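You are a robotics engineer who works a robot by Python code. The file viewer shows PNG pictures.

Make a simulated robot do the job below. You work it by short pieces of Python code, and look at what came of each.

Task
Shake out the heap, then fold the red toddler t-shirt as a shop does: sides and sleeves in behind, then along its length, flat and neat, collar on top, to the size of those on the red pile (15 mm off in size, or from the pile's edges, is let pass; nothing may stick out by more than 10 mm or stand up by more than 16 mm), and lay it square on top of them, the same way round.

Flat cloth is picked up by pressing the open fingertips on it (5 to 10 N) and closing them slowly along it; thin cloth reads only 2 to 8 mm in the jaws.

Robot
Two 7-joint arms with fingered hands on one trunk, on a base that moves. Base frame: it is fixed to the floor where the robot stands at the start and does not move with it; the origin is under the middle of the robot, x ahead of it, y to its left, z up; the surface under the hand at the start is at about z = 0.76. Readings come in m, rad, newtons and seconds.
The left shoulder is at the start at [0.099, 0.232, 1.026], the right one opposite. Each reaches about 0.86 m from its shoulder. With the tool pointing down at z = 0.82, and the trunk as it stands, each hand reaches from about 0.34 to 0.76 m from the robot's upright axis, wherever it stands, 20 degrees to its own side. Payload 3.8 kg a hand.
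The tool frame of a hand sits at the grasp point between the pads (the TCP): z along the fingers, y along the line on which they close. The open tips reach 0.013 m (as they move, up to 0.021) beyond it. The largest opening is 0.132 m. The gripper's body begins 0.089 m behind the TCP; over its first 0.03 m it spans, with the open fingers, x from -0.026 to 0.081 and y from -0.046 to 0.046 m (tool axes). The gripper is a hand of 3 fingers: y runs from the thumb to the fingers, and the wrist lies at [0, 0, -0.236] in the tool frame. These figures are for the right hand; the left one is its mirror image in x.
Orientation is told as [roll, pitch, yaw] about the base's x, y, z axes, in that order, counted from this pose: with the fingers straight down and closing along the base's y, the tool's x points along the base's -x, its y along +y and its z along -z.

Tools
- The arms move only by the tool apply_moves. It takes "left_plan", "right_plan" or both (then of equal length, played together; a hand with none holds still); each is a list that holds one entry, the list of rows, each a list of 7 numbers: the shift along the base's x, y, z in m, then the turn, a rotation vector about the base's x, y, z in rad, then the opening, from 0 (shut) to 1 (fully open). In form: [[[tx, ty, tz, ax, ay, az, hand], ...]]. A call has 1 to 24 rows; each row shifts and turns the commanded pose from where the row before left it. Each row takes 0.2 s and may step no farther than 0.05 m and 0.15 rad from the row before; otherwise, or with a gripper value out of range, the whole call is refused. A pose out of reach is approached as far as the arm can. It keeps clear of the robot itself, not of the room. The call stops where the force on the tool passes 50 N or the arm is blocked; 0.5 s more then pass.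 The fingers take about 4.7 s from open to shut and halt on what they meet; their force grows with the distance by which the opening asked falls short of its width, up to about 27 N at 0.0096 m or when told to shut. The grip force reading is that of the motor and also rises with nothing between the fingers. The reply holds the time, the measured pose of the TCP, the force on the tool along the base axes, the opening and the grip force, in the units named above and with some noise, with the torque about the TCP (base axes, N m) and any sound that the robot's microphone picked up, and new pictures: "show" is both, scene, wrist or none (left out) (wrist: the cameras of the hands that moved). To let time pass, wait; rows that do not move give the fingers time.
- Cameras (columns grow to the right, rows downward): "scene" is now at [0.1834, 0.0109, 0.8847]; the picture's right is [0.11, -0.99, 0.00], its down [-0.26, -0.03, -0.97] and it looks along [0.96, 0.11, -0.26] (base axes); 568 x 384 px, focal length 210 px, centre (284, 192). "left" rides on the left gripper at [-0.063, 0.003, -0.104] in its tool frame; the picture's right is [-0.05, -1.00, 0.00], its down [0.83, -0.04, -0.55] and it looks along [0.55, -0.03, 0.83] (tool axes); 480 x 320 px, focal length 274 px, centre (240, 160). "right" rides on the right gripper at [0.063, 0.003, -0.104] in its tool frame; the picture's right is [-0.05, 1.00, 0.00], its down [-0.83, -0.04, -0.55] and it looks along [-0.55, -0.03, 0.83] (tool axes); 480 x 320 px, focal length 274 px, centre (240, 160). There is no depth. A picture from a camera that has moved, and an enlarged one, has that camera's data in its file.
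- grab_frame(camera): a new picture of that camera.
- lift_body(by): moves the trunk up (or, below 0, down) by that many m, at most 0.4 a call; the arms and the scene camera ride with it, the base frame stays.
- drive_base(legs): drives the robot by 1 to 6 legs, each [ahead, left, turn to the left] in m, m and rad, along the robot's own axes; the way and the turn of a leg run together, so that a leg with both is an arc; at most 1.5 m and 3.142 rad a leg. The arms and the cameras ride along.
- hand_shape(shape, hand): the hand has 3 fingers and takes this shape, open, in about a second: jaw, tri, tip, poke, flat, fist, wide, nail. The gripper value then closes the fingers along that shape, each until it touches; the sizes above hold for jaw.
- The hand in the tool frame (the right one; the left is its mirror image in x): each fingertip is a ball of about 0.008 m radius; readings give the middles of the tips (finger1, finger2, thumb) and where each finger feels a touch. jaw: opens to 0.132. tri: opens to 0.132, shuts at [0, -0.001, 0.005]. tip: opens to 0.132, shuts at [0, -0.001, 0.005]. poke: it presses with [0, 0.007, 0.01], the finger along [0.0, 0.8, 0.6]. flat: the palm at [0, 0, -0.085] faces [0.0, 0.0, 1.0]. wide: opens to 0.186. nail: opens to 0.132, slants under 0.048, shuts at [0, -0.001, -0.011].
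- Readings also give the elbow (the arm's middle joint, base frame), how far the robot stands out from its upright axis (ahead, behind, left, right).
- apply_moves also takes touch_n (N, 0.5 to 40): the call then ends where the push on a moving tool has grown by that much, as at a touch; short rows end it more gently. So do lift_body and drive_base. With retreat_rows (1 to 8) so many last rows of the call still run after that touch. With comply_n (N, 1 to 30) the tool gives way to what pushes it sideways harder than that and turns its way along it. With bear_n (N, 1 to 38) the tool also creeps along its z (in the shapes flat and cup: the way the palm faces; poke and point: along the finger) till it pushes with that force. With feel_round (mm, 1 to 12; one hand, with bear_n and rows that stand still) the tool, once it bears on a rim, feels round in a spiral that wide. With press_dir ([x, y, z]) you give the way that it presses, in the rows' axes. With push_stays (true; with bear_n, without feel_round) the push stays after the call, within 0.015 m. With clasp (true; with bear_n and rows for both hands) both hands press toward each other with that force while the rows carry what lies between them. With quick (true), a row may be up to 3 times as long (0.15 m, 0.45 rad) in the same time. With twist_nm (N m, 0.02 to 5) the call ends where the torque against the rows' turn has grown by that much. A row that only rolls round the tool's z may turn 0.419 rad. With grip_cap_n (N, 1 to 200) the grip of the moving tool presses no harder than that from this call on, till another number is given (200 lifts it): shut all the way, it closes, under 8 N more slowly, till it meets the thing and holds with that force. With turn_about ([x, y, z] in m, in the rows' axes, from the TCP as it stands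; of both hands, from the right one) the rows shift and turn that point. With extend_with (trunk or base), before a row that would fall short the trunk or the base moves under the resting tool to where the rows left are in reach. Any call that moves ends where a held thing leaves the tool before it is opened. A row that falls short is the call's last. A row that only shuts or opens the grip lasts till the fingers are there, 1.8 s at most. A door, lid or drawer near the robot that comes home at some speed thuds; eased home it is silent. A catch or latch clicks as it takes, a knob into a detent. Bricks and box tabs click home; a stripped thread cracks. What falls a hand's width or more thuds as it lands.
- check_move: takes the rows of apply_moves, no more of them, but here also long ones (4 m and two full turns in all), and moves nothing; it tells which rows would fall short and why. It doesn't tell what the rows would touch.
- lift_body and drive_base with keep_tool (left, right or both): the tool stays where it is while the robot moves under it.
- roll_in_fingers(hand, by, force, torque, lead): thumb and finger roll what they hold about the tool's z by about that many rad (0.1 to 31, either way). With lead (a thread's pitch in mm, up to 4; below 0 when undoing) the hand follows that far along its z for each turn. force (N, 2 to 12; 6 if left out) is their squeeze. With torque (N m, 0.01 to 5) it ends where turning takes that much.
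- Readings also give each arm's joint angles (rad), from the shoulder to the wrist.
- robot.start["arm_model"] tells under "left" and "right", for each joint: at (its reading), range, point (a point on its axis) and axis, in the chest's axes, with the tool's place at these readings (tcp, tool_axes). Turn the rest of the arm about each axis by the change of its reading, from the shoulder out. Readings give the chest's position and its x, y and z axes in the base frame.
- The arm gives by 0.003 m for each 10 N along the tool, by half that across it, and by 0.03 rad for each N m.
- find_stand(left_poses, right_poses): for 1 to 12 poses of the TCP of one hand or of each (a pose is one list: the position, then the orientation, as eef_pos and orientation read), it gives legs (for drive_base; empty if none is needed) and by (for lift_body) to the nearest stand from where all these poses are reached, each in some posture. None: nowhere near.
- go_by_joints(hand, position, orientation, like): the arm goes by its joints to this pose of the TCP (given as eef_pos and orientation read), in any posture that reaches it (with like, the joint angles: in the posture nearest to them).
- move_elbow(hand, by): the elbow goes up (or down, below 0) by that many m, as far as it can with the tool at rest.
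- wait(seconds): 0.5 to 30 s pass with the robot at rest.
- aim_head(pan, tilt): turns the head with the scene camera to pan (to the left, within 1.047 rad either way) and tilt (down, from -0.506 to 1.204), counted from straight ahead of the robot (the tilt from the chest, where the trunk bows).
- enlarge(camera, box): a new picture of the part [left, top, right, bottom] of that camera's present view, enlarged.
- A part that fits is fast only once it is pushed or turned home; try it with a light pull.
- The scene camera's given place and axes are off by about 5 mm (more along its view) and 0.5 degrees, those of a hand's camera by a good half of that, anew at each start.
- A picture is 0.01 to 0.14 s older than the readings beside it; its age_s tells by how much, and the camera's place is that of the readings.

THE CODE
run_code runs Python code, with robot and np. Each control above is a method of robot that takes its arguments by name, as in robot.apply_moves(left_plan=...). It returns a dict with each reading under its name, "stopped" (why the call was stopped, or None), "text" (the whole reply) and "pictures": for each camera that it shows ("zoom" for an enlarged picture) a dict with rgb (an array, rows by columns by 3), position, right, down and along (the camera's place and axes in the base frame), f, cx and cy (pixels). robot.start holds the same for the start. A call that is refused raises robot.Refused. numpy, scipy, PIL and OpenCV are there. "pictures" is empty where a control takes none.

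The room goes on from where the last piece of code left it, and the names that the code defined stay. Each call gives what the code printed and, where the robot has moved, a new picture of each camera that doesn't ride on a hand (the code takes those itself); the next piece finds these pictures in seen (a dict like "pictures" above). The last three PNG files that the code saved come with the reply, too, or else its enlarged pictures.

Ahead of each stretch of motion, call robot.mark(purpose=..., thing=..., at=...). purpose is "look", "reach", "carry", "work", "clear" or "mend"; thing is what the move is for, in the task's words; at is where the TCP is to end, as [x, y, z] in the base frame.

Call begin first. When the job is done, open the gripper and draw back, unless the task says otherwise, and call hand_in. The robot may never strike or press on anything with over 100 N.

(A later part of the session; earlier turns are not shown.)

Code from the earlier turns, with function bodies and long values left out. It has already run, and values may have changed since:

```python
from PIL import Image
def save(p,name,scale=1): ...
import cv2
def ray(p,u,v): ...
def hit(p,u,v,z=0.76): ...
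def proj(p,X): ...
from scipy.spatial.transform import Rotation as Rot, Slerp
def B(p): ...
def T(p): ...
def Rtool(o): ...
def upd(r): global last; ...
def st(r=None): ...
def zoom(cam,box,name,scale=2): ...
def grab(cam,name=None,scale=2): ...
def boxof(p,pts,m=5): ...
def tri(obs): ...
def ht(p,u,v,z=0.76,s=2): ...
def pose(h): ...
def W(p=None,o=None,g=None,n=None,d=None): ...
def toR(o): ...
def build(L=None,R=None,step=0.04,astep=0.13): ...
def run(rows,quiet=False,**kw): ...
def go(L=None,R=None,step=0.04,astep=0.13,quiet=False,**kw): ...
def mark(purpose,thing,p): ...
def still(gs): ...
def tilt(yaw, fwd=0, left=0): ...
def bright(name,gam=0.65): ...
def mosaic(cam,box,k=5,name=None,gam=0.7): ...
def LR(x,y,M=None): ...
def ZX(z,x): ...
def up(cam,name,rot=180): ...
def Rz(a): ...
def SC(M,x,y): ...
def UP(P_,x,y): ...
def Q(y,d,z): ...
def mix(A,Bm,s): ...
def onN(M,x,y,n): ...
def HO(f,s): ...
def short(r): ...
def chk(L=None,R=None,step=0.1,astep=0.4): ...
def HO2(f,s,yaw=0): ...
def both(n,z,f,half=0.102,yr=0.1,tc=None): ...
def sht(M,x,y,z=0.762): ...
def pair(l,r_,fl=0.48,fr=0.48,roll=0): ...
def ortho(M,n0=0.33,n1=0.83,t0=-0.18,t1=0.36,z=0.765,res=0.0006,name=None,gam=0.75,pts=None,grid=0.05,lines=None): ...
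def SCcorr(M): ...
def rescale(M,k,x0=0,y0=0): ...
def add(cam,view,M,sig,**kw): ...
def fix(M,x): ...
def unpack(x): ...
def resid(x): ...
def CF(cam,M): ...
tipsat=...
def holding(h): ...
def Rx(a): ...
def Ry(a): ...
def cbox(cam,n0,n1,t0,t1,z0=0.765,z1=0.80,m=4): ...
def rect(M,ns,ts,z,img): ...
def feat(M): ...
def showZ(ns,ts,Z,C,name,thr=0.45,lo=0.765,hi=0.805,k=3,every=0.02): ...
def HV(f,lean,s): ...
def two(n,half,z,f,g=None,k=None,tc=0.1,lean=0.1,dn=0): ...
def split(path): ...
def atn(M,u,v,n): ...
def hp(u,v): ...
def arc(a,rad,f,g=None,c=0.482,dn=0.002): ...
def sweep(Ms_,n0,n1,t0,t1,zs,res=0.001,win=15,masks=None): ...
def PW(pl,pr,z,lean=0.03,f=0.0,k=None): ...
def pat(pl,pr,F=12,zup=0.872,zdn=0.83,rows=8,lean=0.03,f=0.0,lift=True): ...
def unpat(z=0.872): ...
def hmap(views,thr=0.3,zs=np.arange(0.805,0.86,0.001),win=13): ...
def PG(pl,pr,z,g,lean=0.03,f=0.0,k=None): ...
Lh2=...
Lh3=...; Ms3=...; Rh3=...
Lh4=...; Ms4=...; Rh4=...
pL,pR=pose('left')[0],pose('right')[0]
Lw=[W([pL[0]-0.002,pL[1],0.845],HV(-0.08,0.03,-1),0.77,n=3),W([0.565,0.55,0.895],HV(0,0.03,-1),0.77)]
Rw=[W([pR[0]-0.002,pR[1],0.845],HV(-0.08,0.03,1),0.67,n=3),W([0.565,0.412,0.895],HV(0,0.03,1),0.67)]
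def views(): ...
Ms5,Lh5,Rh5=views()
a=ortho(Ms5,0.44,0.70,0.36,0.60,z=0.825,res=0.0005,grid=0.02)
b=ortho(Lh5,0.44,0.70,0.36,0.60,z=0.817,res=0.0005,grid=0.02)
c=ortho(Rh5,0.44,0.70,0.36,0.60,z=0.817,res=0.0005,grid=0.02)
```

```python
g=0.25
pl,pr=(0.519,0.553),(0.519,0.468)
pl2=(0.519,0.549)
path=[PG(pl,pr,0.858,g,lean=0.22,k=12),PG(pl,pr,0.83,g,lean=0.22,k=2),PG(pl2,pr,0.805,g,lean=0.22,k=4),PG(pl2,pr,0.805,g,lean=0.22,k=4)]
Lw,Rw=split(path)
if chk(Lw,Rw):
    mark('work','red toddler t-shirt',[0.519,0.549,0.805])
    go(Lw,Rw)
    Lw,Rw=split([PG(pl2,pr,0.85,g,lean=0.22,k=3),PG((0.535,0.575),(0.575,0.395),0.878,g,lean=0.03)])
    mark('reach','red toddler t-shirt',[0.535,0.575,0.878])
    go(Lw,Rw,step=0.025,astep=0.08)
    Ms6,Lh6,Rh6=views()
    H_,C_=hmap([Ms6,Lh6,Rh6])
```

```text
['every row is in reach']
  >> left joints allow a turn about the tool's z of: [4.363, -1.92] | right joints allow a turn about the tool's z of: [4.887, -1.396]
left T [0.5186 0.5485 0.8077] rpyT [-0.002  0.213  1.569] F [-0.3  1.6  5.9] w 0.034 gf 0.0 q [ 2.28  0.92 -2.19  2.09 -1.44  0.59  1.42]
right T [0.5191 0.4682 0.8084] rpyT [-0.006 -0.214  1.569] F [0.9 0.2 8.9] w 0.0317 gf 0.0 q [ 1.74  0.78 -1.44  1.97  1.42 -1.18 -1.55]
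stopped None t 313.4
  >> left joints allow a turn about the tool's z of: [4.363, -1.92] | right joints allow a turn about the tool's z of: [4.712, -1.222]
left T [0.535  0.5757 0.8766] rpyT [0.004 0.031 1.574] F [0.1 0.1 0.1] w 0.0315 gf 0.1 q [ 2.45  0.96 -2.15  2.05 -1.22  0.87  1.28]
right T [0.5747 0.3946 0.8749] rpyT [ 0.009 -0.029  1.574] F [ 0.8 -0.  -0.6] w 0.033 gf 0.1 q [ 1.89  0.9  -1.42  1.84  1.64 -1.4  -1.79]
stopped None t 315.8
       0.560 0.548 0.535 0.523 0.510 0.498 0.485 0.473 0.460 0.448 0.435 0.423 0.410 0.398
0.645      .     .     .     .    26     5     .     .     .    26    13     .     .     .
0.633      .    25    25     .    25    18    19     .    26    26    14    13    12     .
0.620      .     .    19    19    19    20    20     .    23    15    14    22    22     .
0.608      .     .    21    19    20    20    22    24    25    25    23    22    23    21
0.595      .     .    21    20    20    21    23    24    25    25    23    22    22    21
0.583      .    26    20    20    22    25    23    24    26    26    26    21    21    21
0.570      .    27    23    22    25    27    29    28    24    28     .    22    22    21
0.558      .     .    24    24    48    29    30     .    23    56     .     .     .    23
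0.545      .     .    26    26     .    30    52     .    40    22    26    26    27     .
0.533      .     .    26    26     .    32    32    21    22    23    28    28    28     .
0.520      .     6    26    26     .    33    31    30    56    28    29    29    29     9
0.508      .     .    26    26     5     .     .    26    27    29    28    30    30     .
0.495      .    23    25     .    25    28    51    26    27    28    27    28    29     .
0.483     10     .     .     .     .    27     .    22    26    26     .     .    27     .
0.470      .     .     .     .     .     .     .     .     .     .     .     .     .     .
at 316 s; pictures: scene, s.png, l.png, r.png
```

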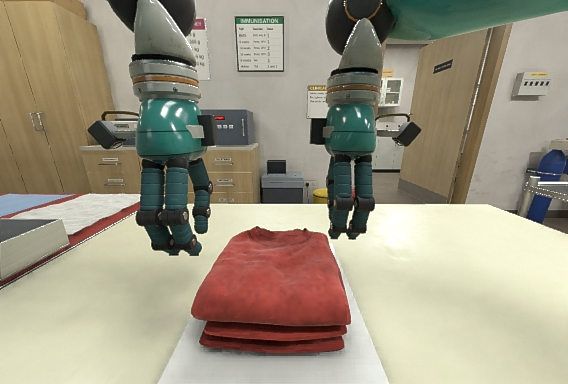

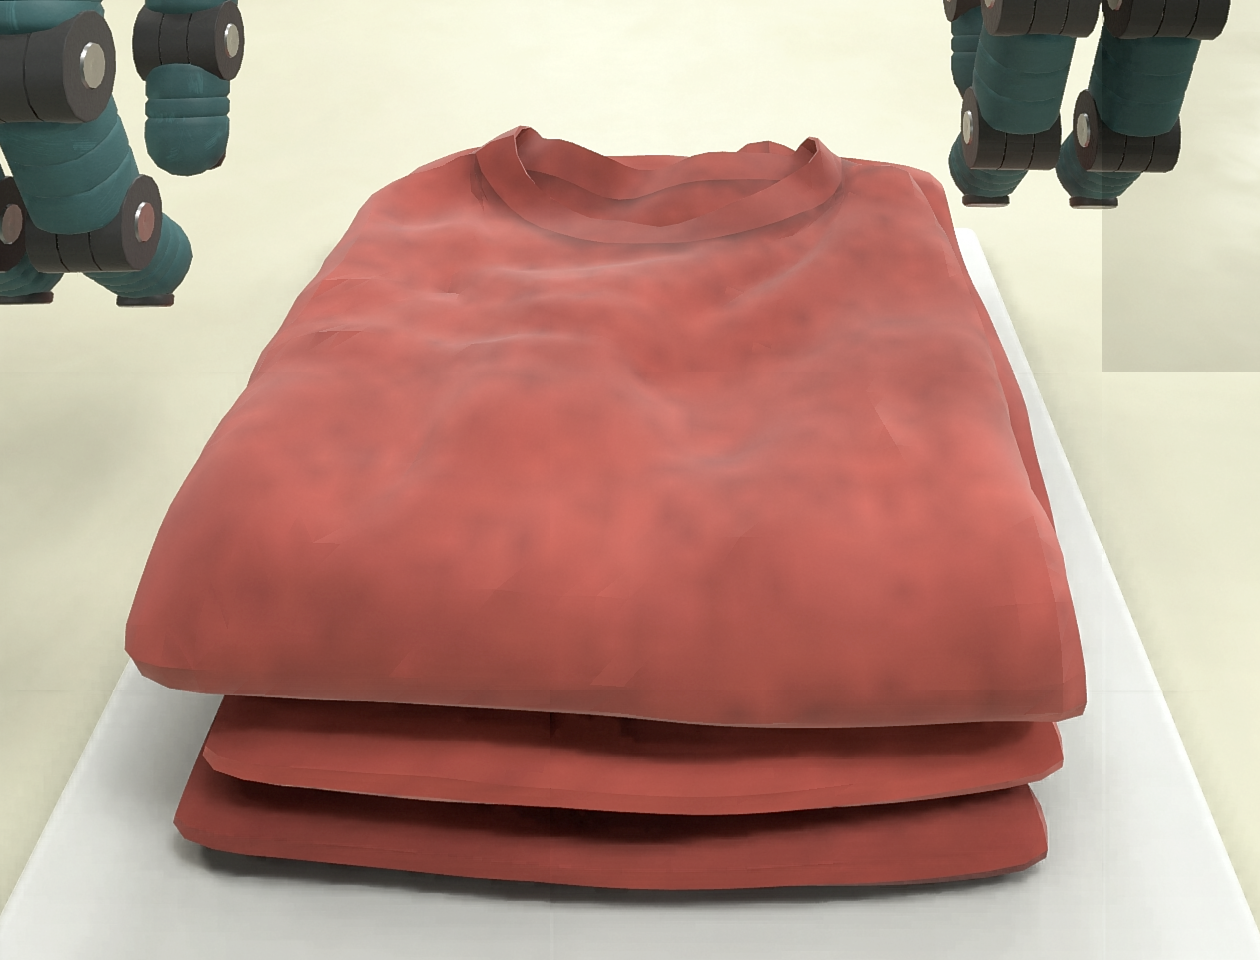

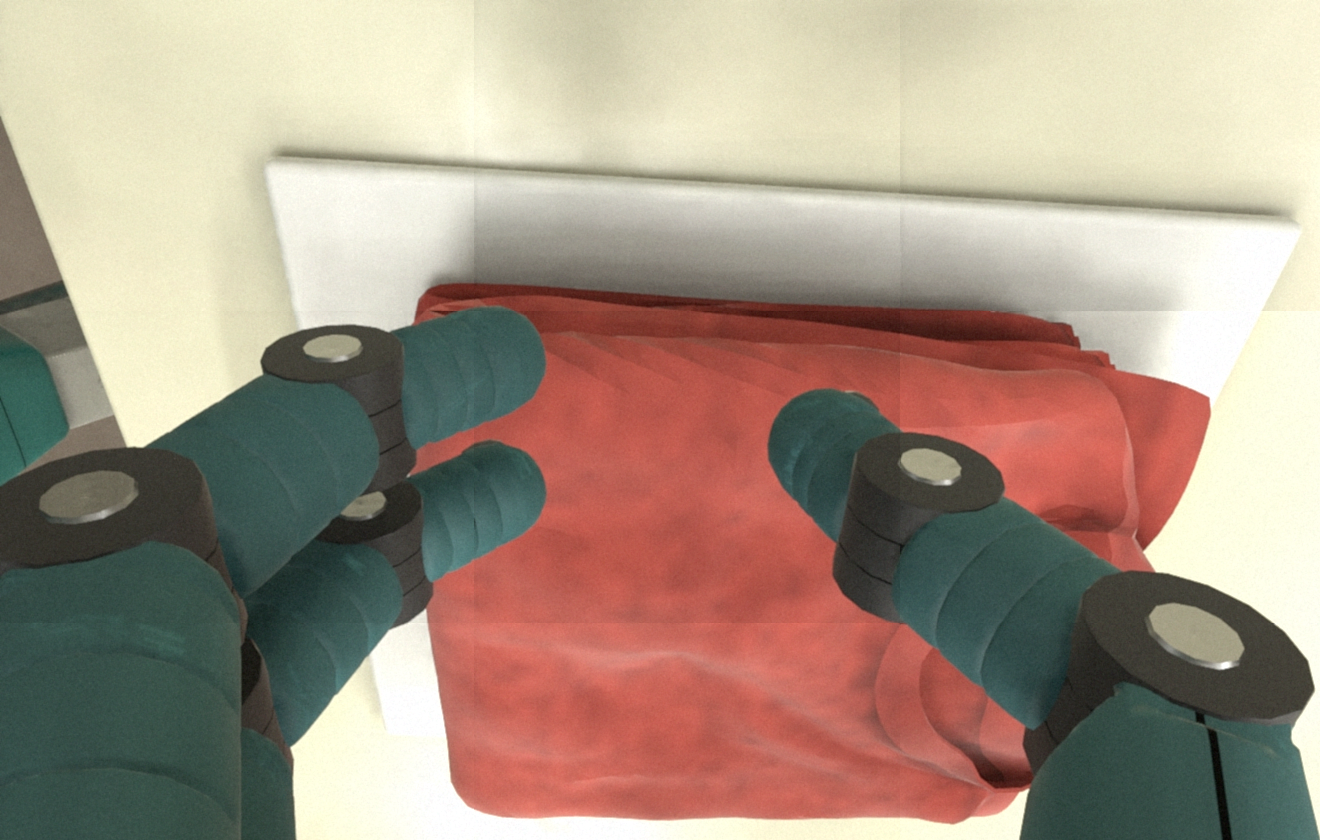

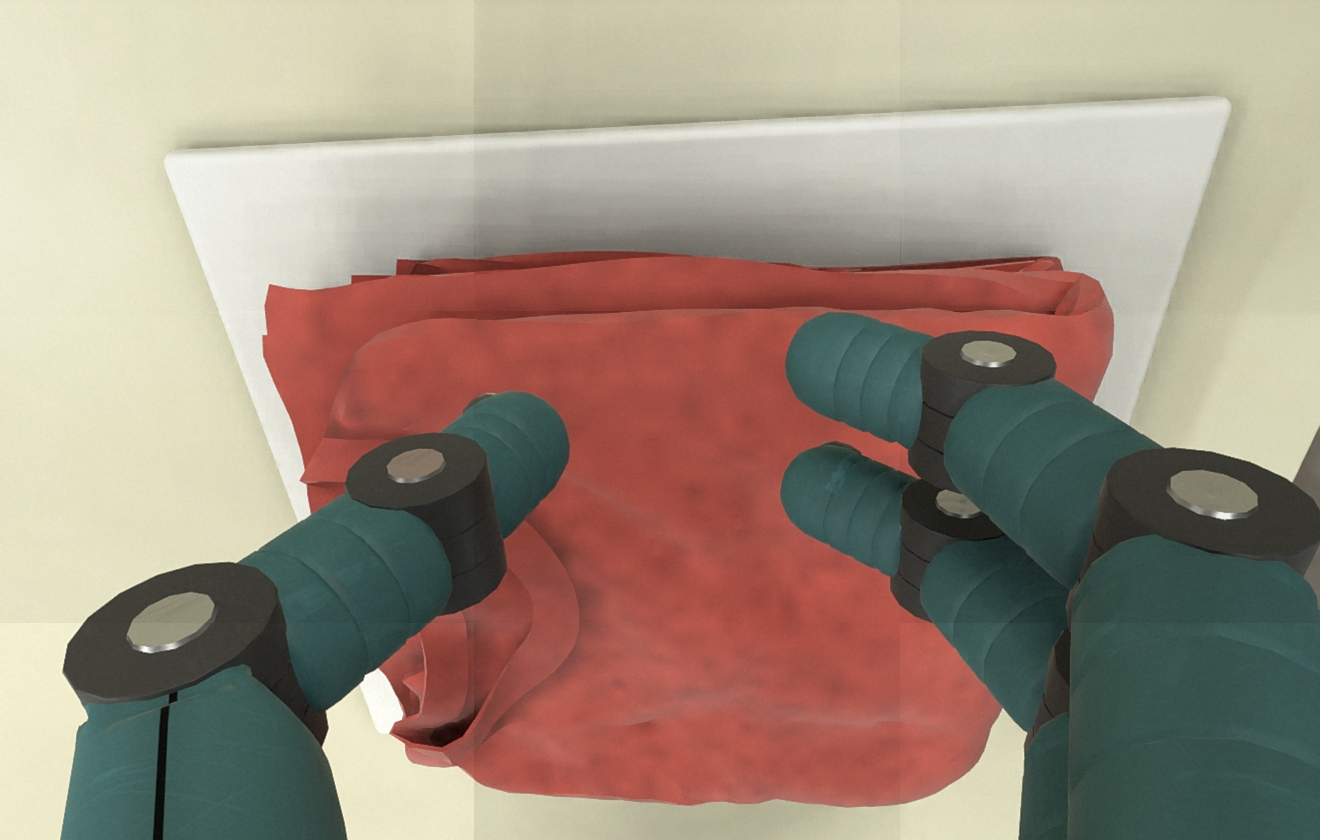

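```python
print('foldL',tri([(Ms6,127,650),(Lh6,424,312)]))
print('foldR',tri([(Ms6,1086,708),(Rh6,1093,277)]))
for z in (0.808,0.814):
    print(z,'L low',[T(hit(Lh6,u,v,z))[:2].round(4) for u,v in[(510,296),(650,305),(800,320),(950,341),(1120,370),(1210,398)]])
    print(z,'R low',[T(hit(Rh6,u,v,z))[:2].round(4) for u,v in[(270,285),(450,276),(560,264),(670,255),(820,270),(950,270),(1070,272)]])
for z in (0.778,0.782):
    print(z,'pile lower L',[T(hit(Lh6,u,v,z))[:2].round(4) for u,v in[(440,285),(650,294),(800,303),(970,311),(1070,324)]])
    print(z,'pile lower R',[T(hit(Rh6,u,v,z))[:2].round(4) for u,v in[(398,260),(600,251),(900,264),(1050,256)]])
print('pile top L',[T(hit(Lh6,u,v,0.797))[:2].round(4) for u,v in[(980,341),(1105,352)]],'R',T(hit(Rh6,352,276,0.795)).round(4))
# silhouettes from the scene camera on the edges
print([ (z,T(hit(Ms6,1020,390,z)).round(4),T(hit(Ms6,185,500,z)).round(4),T(hit(Ms6,262,358,z)).round(4)) for z in(0.806,0.812,0.82)])
```

```text
foldL (array([0.4831, 0.5665, 0.8124]), array([0.0005, 0.0005]))
foldR (array([0.4811, 0.3982, 0.8042]), array([0.0011, 0.0011]))
0.808 L low [array([0.5007, 0.5697]), array([0.5312, 0.5692]), array([0.5646, 0.5675]), array([0.5989, 0.5643]), array([0.6397, 0.5592]), array([0.6634, 0.5531])]
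0.808 R low [array([0.6589, 0.3909]), array([0.6203, 0.3908]), array([0.5967, 0.3893]), array([0.5736, 0.3884]), array([0.542 , 0.3932]), array([0.5144, 0.3945]), array([0.4888, 0.3962])]
0.814 L low [array([0.5017, 0.5722]), array([0.5312, 0.5718]), array([0.5634, 0.5702]), array([0.5965, 0.5671]), array([0.6358, 0.5622]), array([0.6587, 0.5563])]
0.814 R low [array([0.6558, 0.3886]), array([0.6186, 0.3885]), array([0.5959, 0.387 ]), array([0.5736, 0.3862]), array([0.5431, 0.3908]), array([0.5166, 0.3921]), array([0.4919, 0.3937])]
0.778 pile lower L [array([0.4777, 0.5588]), array([0.5312, 0.5592]), array([0.5699, 0.5589]), array([0.614 , 0.5591]), array([0.641 , 0.5569])]
0.778 pile lower R [array([0.6405, 0.3975]), array([0.5906, 0.3976]), array([0.5164, 0.4044]), array([0.4795, 0.4042])]
0.782 pile lower L [array([0.4788, 0.5604]), array([0.5312, 0.5609]), array([0.5691, 0.5606]), array([0.6124, 0.5608]), array([0.6388, 0.5586])]
0.782 pile lower R [array([0.6392, 0.396 ]), array([0.5903, 0.3961]), array([0.5176, 0.4029]), array([0.4814, 0.4026])]
pile top L [array([0.6105, 0.5596]), array([0.6413, 0.5584])] R [0.6461 0.3946 0.795 ]
[(0.806, array([0.5642, 0.3885, 0.806 ]), array([0.5269, 0.5737, 0.806 ]), array([0.5752, 0.5735, 0.806 ])), (0.812, array([0.5563, 0.3909, 0.812 ]), array([0.5201, 0.5703, 0.812 ]), array([0.5669, 0.5701, 0.812 ])), (0.82, array([0.5458, 0.394 , 0.82  ]), array([0.5112, 0.5658, 0.82  ]), array([0.556 , 0.5656, 0.82  ]))]
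at 316 s; pictures: none, as the robot has not moved
```

```python
def side(s,n,t,z,g=0.33,yaw=0.2,k=None):
    Rm=Rot.from_rotvec([0,0,s*yaw]).as_matrix()@HV(0,0.03,s)
    hy=0.008+g*0.066
    fs=[Rm@np.array([a,hy,0.0055]) for a in(0.012,-0.012)]
    fi=max(fs,key=lambda q:s*q[1]);th=Rm@np.array([0,-hy,0.004])
    p=np.array([n,t,z])-(fi+th)/2
    return W(list(p),Rm,g,n=k)
Lw=[side(-1,0.535,0.590,0.845),side(-1,0.535,0.589,0.811,k=3),side(-1,0.535,0.5705,0.811,k=6),side(-1,0.535,0.5705,0.811,k=2)]
Rw=[side(1,0.603,0.370,0.845),side(1,0.603,0.371,0.807,k=3),side(1,0.603,0.3875,0.807,k=6),side(1,0.603,0.3875,0.807,k=2)]
if chk(Lw,Rw):
    mark('work','red toddler t-shirt',Lw[-1]['p'])
    go(Lw,Rw,step=0.02,astep=0.08)
    for h in('left','right'): print(h,[q.round(4) for q in tipsat(h,0)])
    Ms7,Lh7,Rh7=views()
```

```text
['every row is in reach']
  >> left joints allow a turn about the tool's z of: [4.189, -2.094] | right joints allow a turn about the tool's z of: [5.061, -0.873]
left T [0.5364 0.5764 0.8156] rpyT [0.004 0.031 1.368] F [-0.4 -0.2  0.4] w 0.0437 gf 0.1 q [ 2.3   0.89 -2.16  2.02 -1.36  0.8   1.16]
right T [0.6044 0.3811 0.8111] rpyT [-0.    -0.028  1.768] F [ 0.7 -0.2 -0.3] w 0.0424 gf 0.1 q [ 1.77  0.86 -1.45  1.72  1.54 -1.34 -2.08]
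stopped None t 318.7
left [array([0.5092, 0.594 , 0.8101]), array([0.5054, 0.5709, 0.8112]), array([0.5664, 0.5702, 0.8111])]
right [array([0.578 , 0.3638, 0.8059]), array([0.5739, 0.3873, 0.8061]), array([0.6344, 0.3871, 0.8071])]
at 319 s; pictures: scene, s.png, l.png, r.png
```

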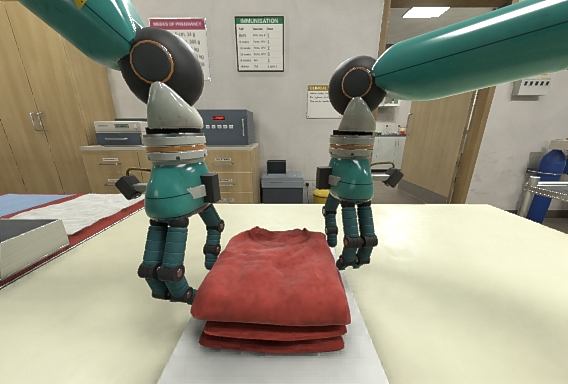

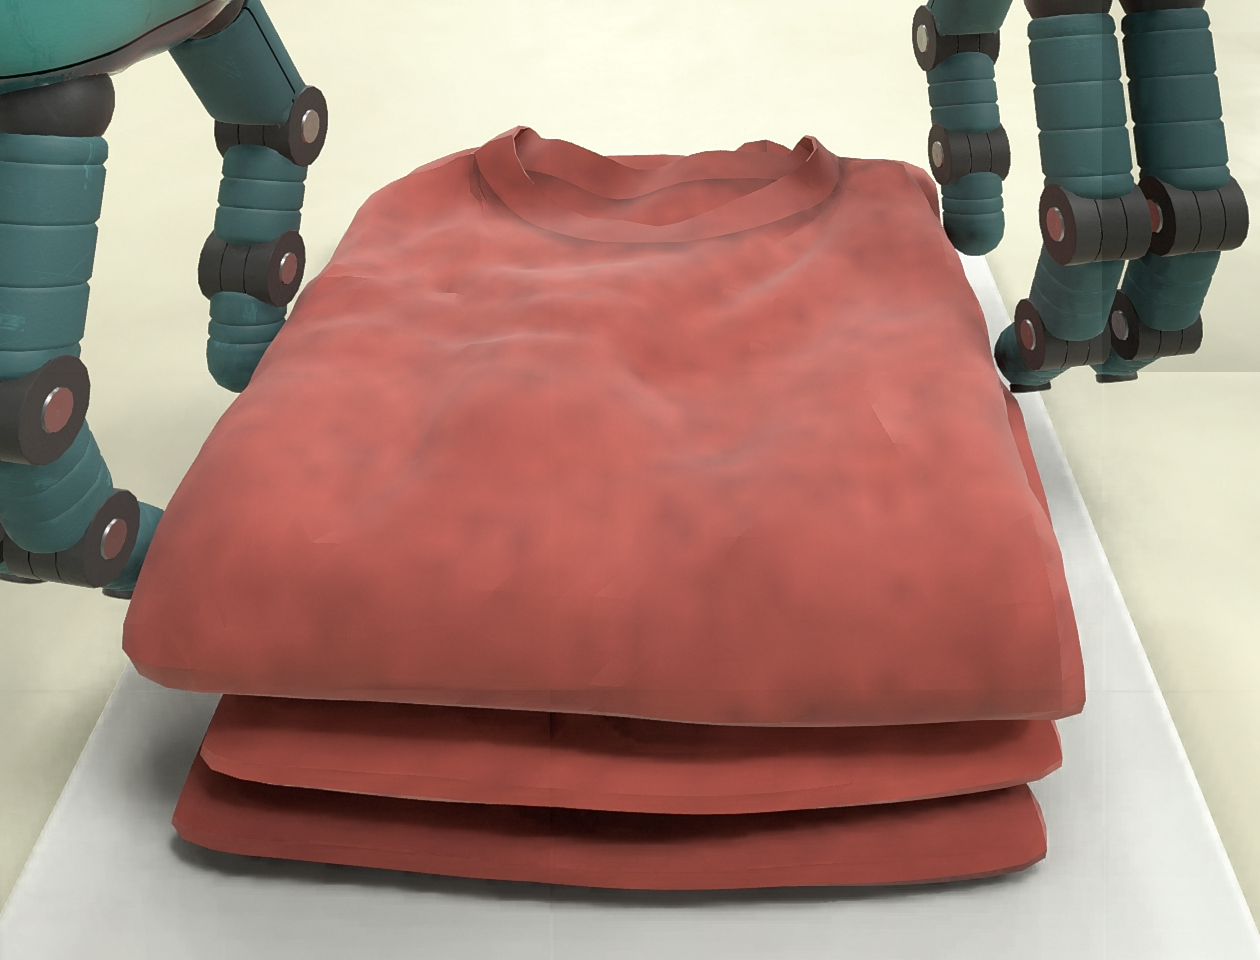

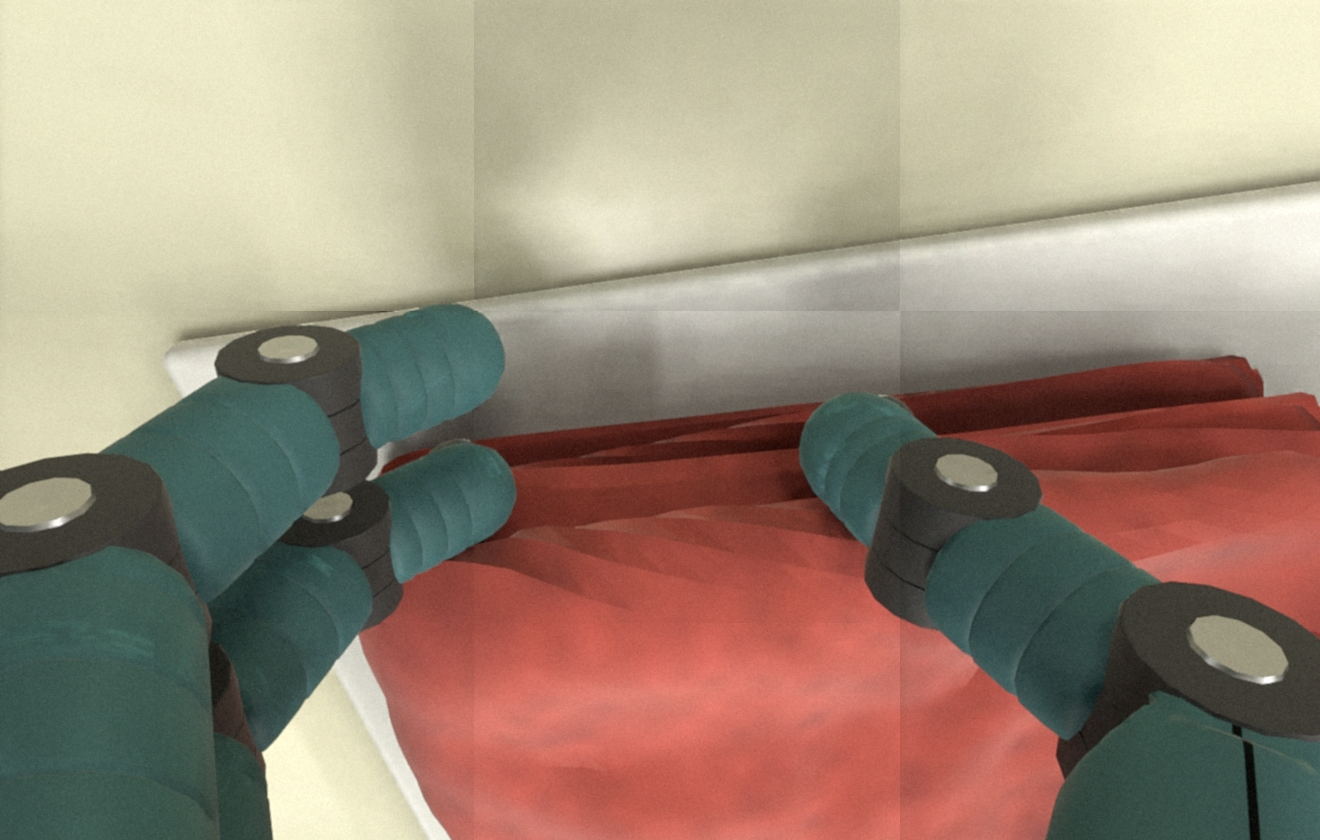

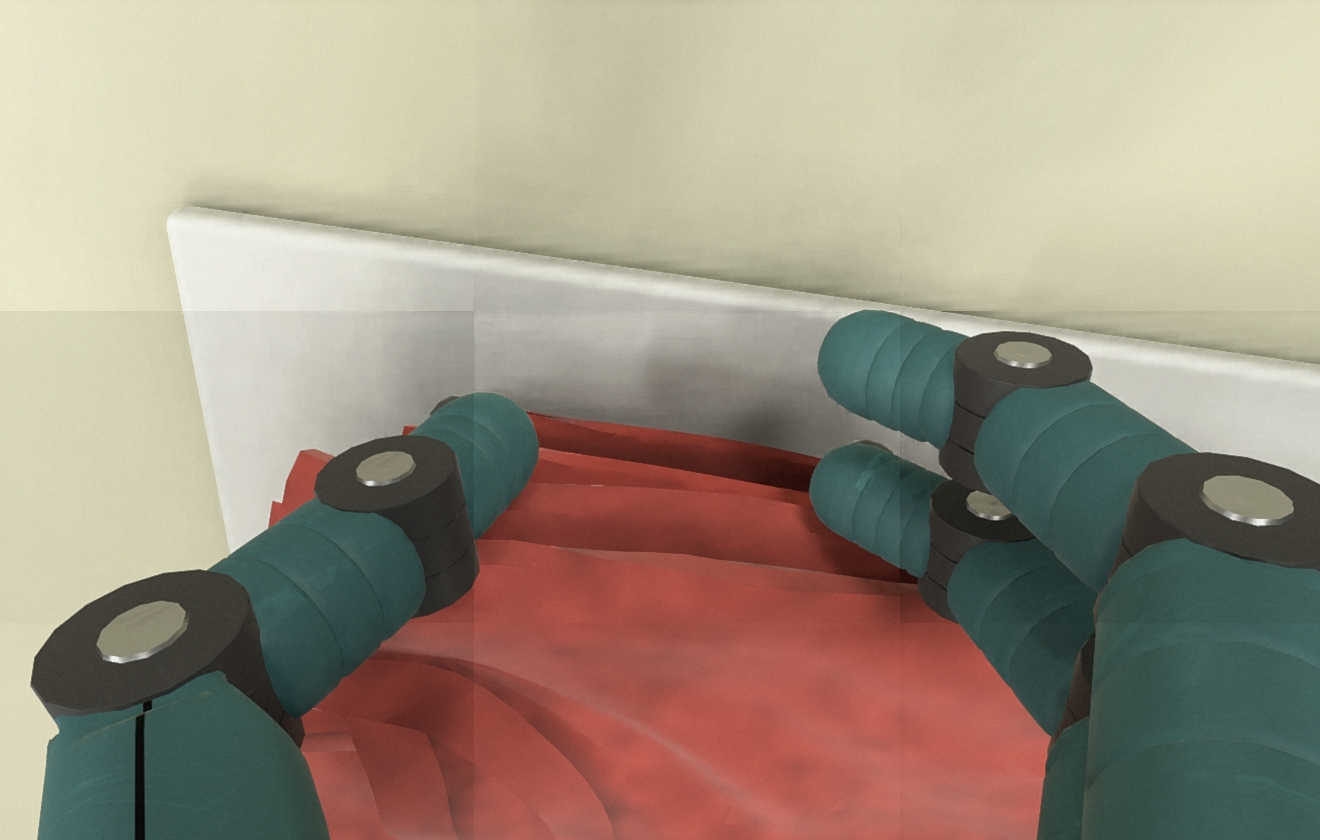

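```python
for h,Mh_ in(('left',Lh7),('right',Rh7)):
    for q in tipsat(h,0): print(h,q.round(4),'scene',proj(Ms7,B(q)).round(),'hand',proj(Mh_,B(q)).round())
Z1=CF('scene',mosaic('scene',[160,250,250,345],6,None,gam=0.8));Z2=CF('scene',mosaic('scene',[305,225,395,320],6,None,gam=0.8))
im=np.hstack([Z1['rgb'],Z2['rgb']]).copy()
for h,Z,off in(('left',Z1,0),('right',Z2,540)):
    for q in tipsat(h,0):
        u,v=proj(Z,B(q));r_=0.008*Z['f']/((B(q)-Z['position'])@np.array(Z['along']));cv2.circle(im,(int(u)+off,int(v)),int(r_),(255,255,0),1)
Image.fromarray(im).resize((1620,855),Image.LANCZOS).save('z.png')
L8=CF('left',mosaic('left',[120,110,360,220],6,'l.png',gam=0.6))
```

```text
left [0.5092 0.594  0.8101] scene [ 44. 548.] hand [465. 356.]
left [0.5054 0.5709 0.8112] scene [152. 559.] hand [482. 492.]
left [0.5664 0.5702 0.8111] scene [261. 363.] hand [873. 448.]
right [0.578  0.3638 0.8059] scene [1105.  355.] hand [871. 362.]
right [0.5739 0.3873 0.8061] scene [1015.  364.] hand [853. 497.]
right [0.6344 0.3871 0.8071] scene [966. 231.] hand [469. 453.]
at 319 s; pictures: z.png, l.png
```

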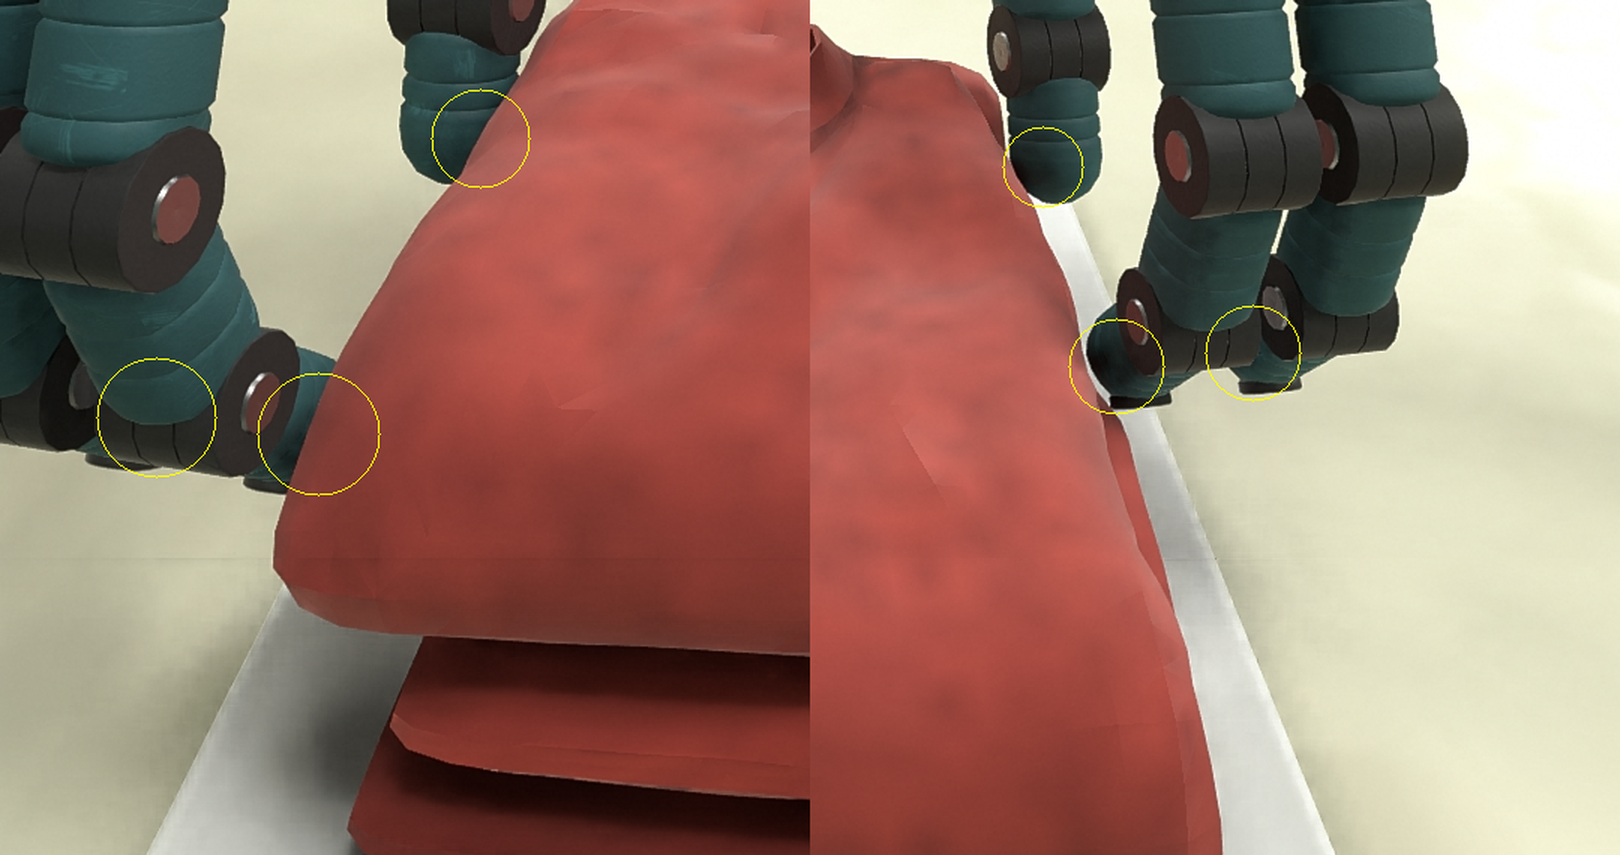

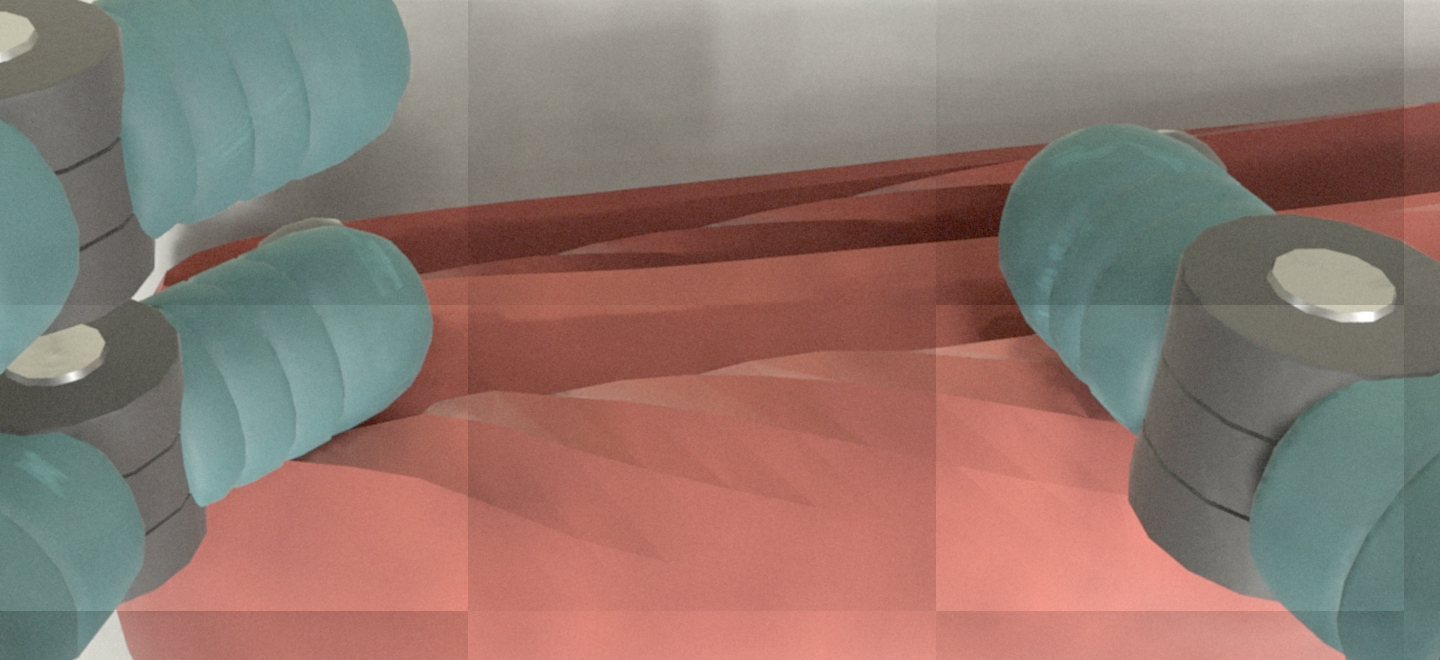

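```python
st()
Lw=[side(-1,0.535,0.5635,0.8095,k=4),side(-1,0.535,0.5635,0.8095,k=2)]
mark('work','red toddler t-shirt',Lw[-1]['p'])
go(Lw,None)
print([q.round(4) for q in tipsat('left',0)])
Ms8,Lh8,Rh8=views()
```

```text
left T [0.5364 0.5764 0.8156] rpyT [0.004 0.031 1.368] F [-0.4 -0.2  0.4] w 0.0437 gf 0.1 q [ 2.3   0.89 -2.16  2.02 -1.36  0.8   1.16]
right T [0.6044 0.3811 0.8111] rpyT [-0.    -0.028  1.768] F [ 0.7 -0.2 -0.3] w 0.0424 gf 0.1 q [ 1.77  0.86 -1.45  1.72  1.54 -1.34 -2.08]
stopped None t 318.7
  >> left joints allow a turn about the tool's z of: [4.189, -2.094]
left T [0.5361 0.5695 0.8133] rpyT [-0.003  0.03   1.368] F [0.2 0.4 0.2] w 0.0437 gf 0.0 q [ 2.31  0.86 -2.18  2.01 -1.37  0.78  1.18]
right T [0.6043 0.3809 0.8109] rpyT [ 0.    -0.028  1.766] F [ 0.6 -0.1 -0.4] w 0.0424 gf 0.1 q [ 1.78  0.86 -1.46  1.72  1.55 -1.32 -2.08]
stopped None t 320.2
[array([0.5089, 0.5871, 0.8076]), array([0.5052, 0.564 , 0.8087]), array([0.5662, 0.5633, 0.809 ])]
at 320 s; pictures: scene, s.png, l.png, r.png
```

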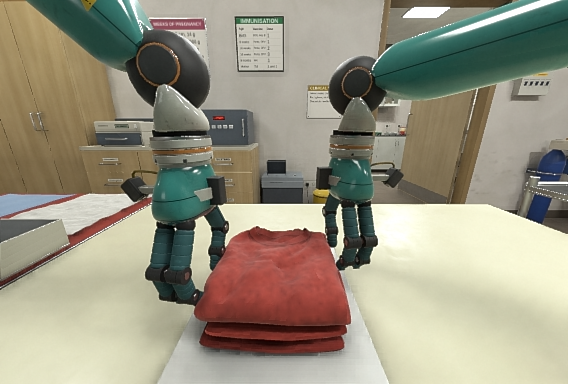

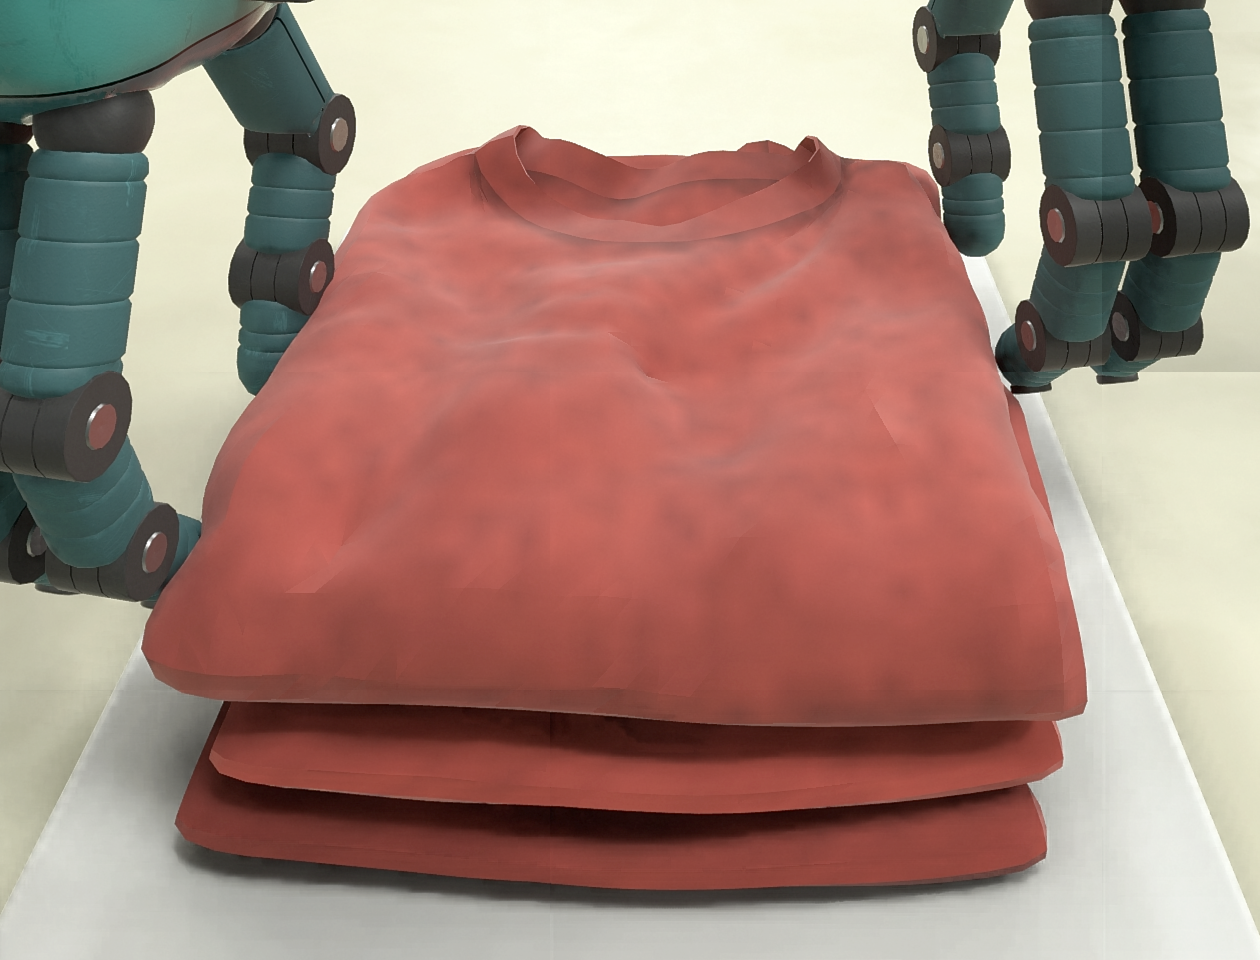

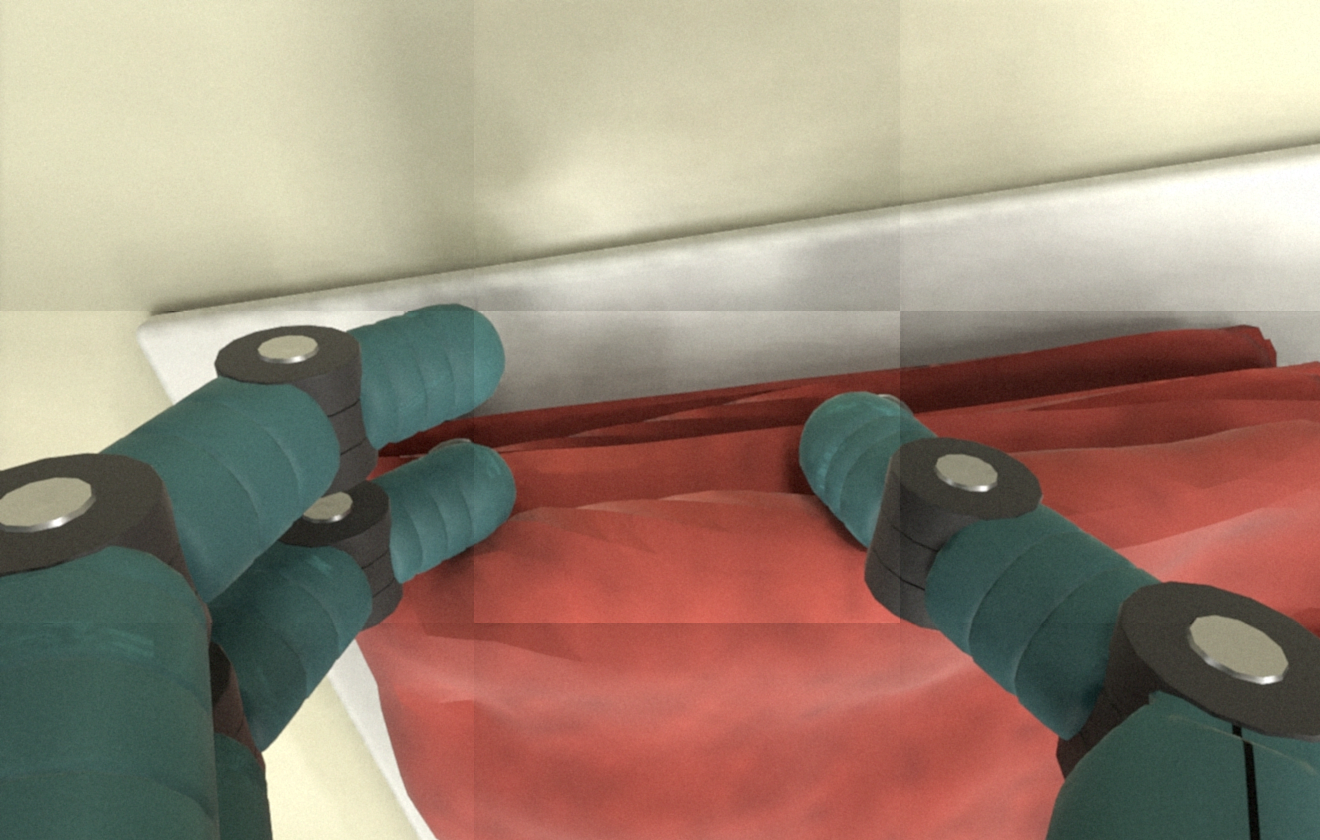

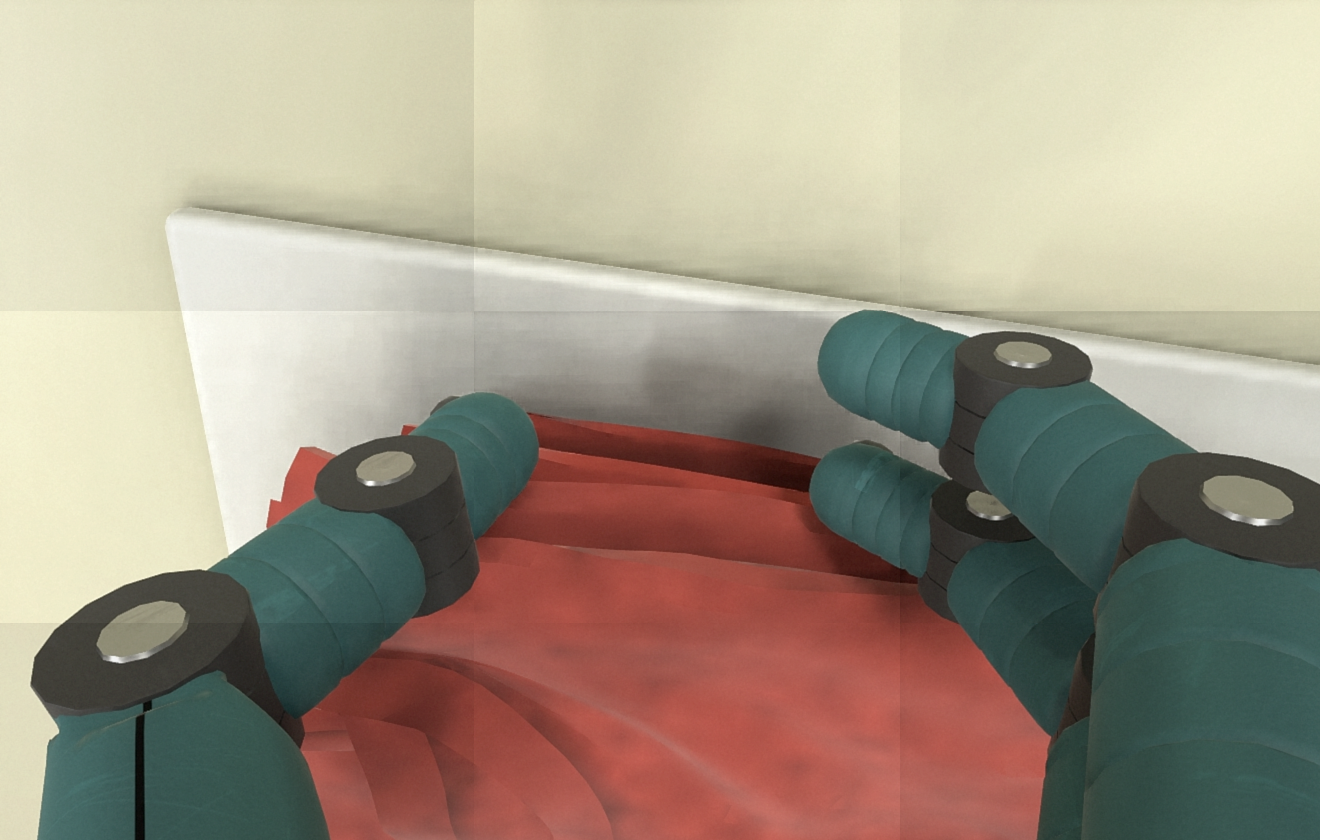

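```python
Lw=[side(-1,0.535,0.5605,0.8105,k=2),side(-1,0.535,0.5605,0.8105,k=3),side(-1,0.535,0.585,0.812,k=4),side(-1,0.56,0.575,0.89,g=0.67,yaw=0.05,k=8)]
Rw=[side(1,0.603,0.3905,0.807,k=2),side(1,0.603,0.3905,0.807,k=3),side(1,0.603,0.370,0.809,k=4),side(1,0.57,0.385,0.89,g=0.67,yaw=0.05,k=8)]
if chk(Lw,Rw):
    mark('work','red toddler t-shirt',Lw[0]['p'])
    go(Lw[:2],Rw[:2],quiet=True)
    mark('clear','red toddler t-shirt',Lw[-1]['p'])
    go(Lw[2:],Rw[2:])
    Ms9,Lh9,Rh9=views()
    H_,C_=hmap([Ms9,Lh9,Rh9])
```

```text
['every row is in reach']
  >> left joints allow a turn about the tool's z of: [4.189, -2.094] | right joints allow a turn about the tool's z of: [5.061, -0.873]
  >> left joints allow a turn about the tool's z of: [4.189, -2.094] | right joints allow a turn about the tool's z of: [4.887, -1.047]
left T [0.56   0.5807 0.8953] rpyT [0.004 0.033 1.515] F [-0.2  0.1  0.5] w 0.0848 gf 0.1 q [ 2.44  0.98 -2.12  1.96 -1.15  0.95  1.12]
right T [0.57   0.379  0.8944] rpyT [-0.002 -0.033  1.622] F [ 0.7 -0.1 -0.5] w 0.0874 gf 0.1 q [ 1.9   0.96 -1.39  1.9   1.66 -1.43 -1.84]
stopped None t 324.1
       0.560 0.548 0.535 0.523 0.510 0.498 0.485 0.473 0.460 0.448 0.435 0.423 0.410 0.398
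0.645      .     .    15    14    26     .    31    39    24    25    13    14     .     .
0.633      .    19    19    20    25    51    19    24    24    25    25    13    23     .
0.620      .    20    19    19    19    19    19    21    24    26    23    22    23     .
0.608      .     .    21    20    20    20    22    24    25    24    22    22    24    22
0.595      .    26    22    21    21    21    23    24    25    25    23    24    24    23
0.583      .     .    22    21    23    23     .    25    26    25    25    24    23    23
0.570      .    29    24    22    25    27     .     .    24    24    24    24    24    23
0.558      .    30    27    26    28    29    31     .    22    22    24    25    26    23
0.545      .    30    28    28    30    31    31     .    21    22    25    26    27    25
0.533      .     .    29    28    34    34    34    22    22    23    26    27    28    27
0.520      .     .    28    28     .    33    33    13    24    26     .    28    29     .
0.508      .    32    28    28    47    28     .    25     .     .     .     .    29     .
0.495      .    32    24     .     .    27    26    25    26    27    27    28    30     .
0.483      .     .     5     .     .    28     .     .     5    26     .     6     .     .
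0.470      .     .     .     .     .     .     .     .     .     .     .     .     .     .
at 324 s; pictures: scene, s.png, l.png, r.png
```

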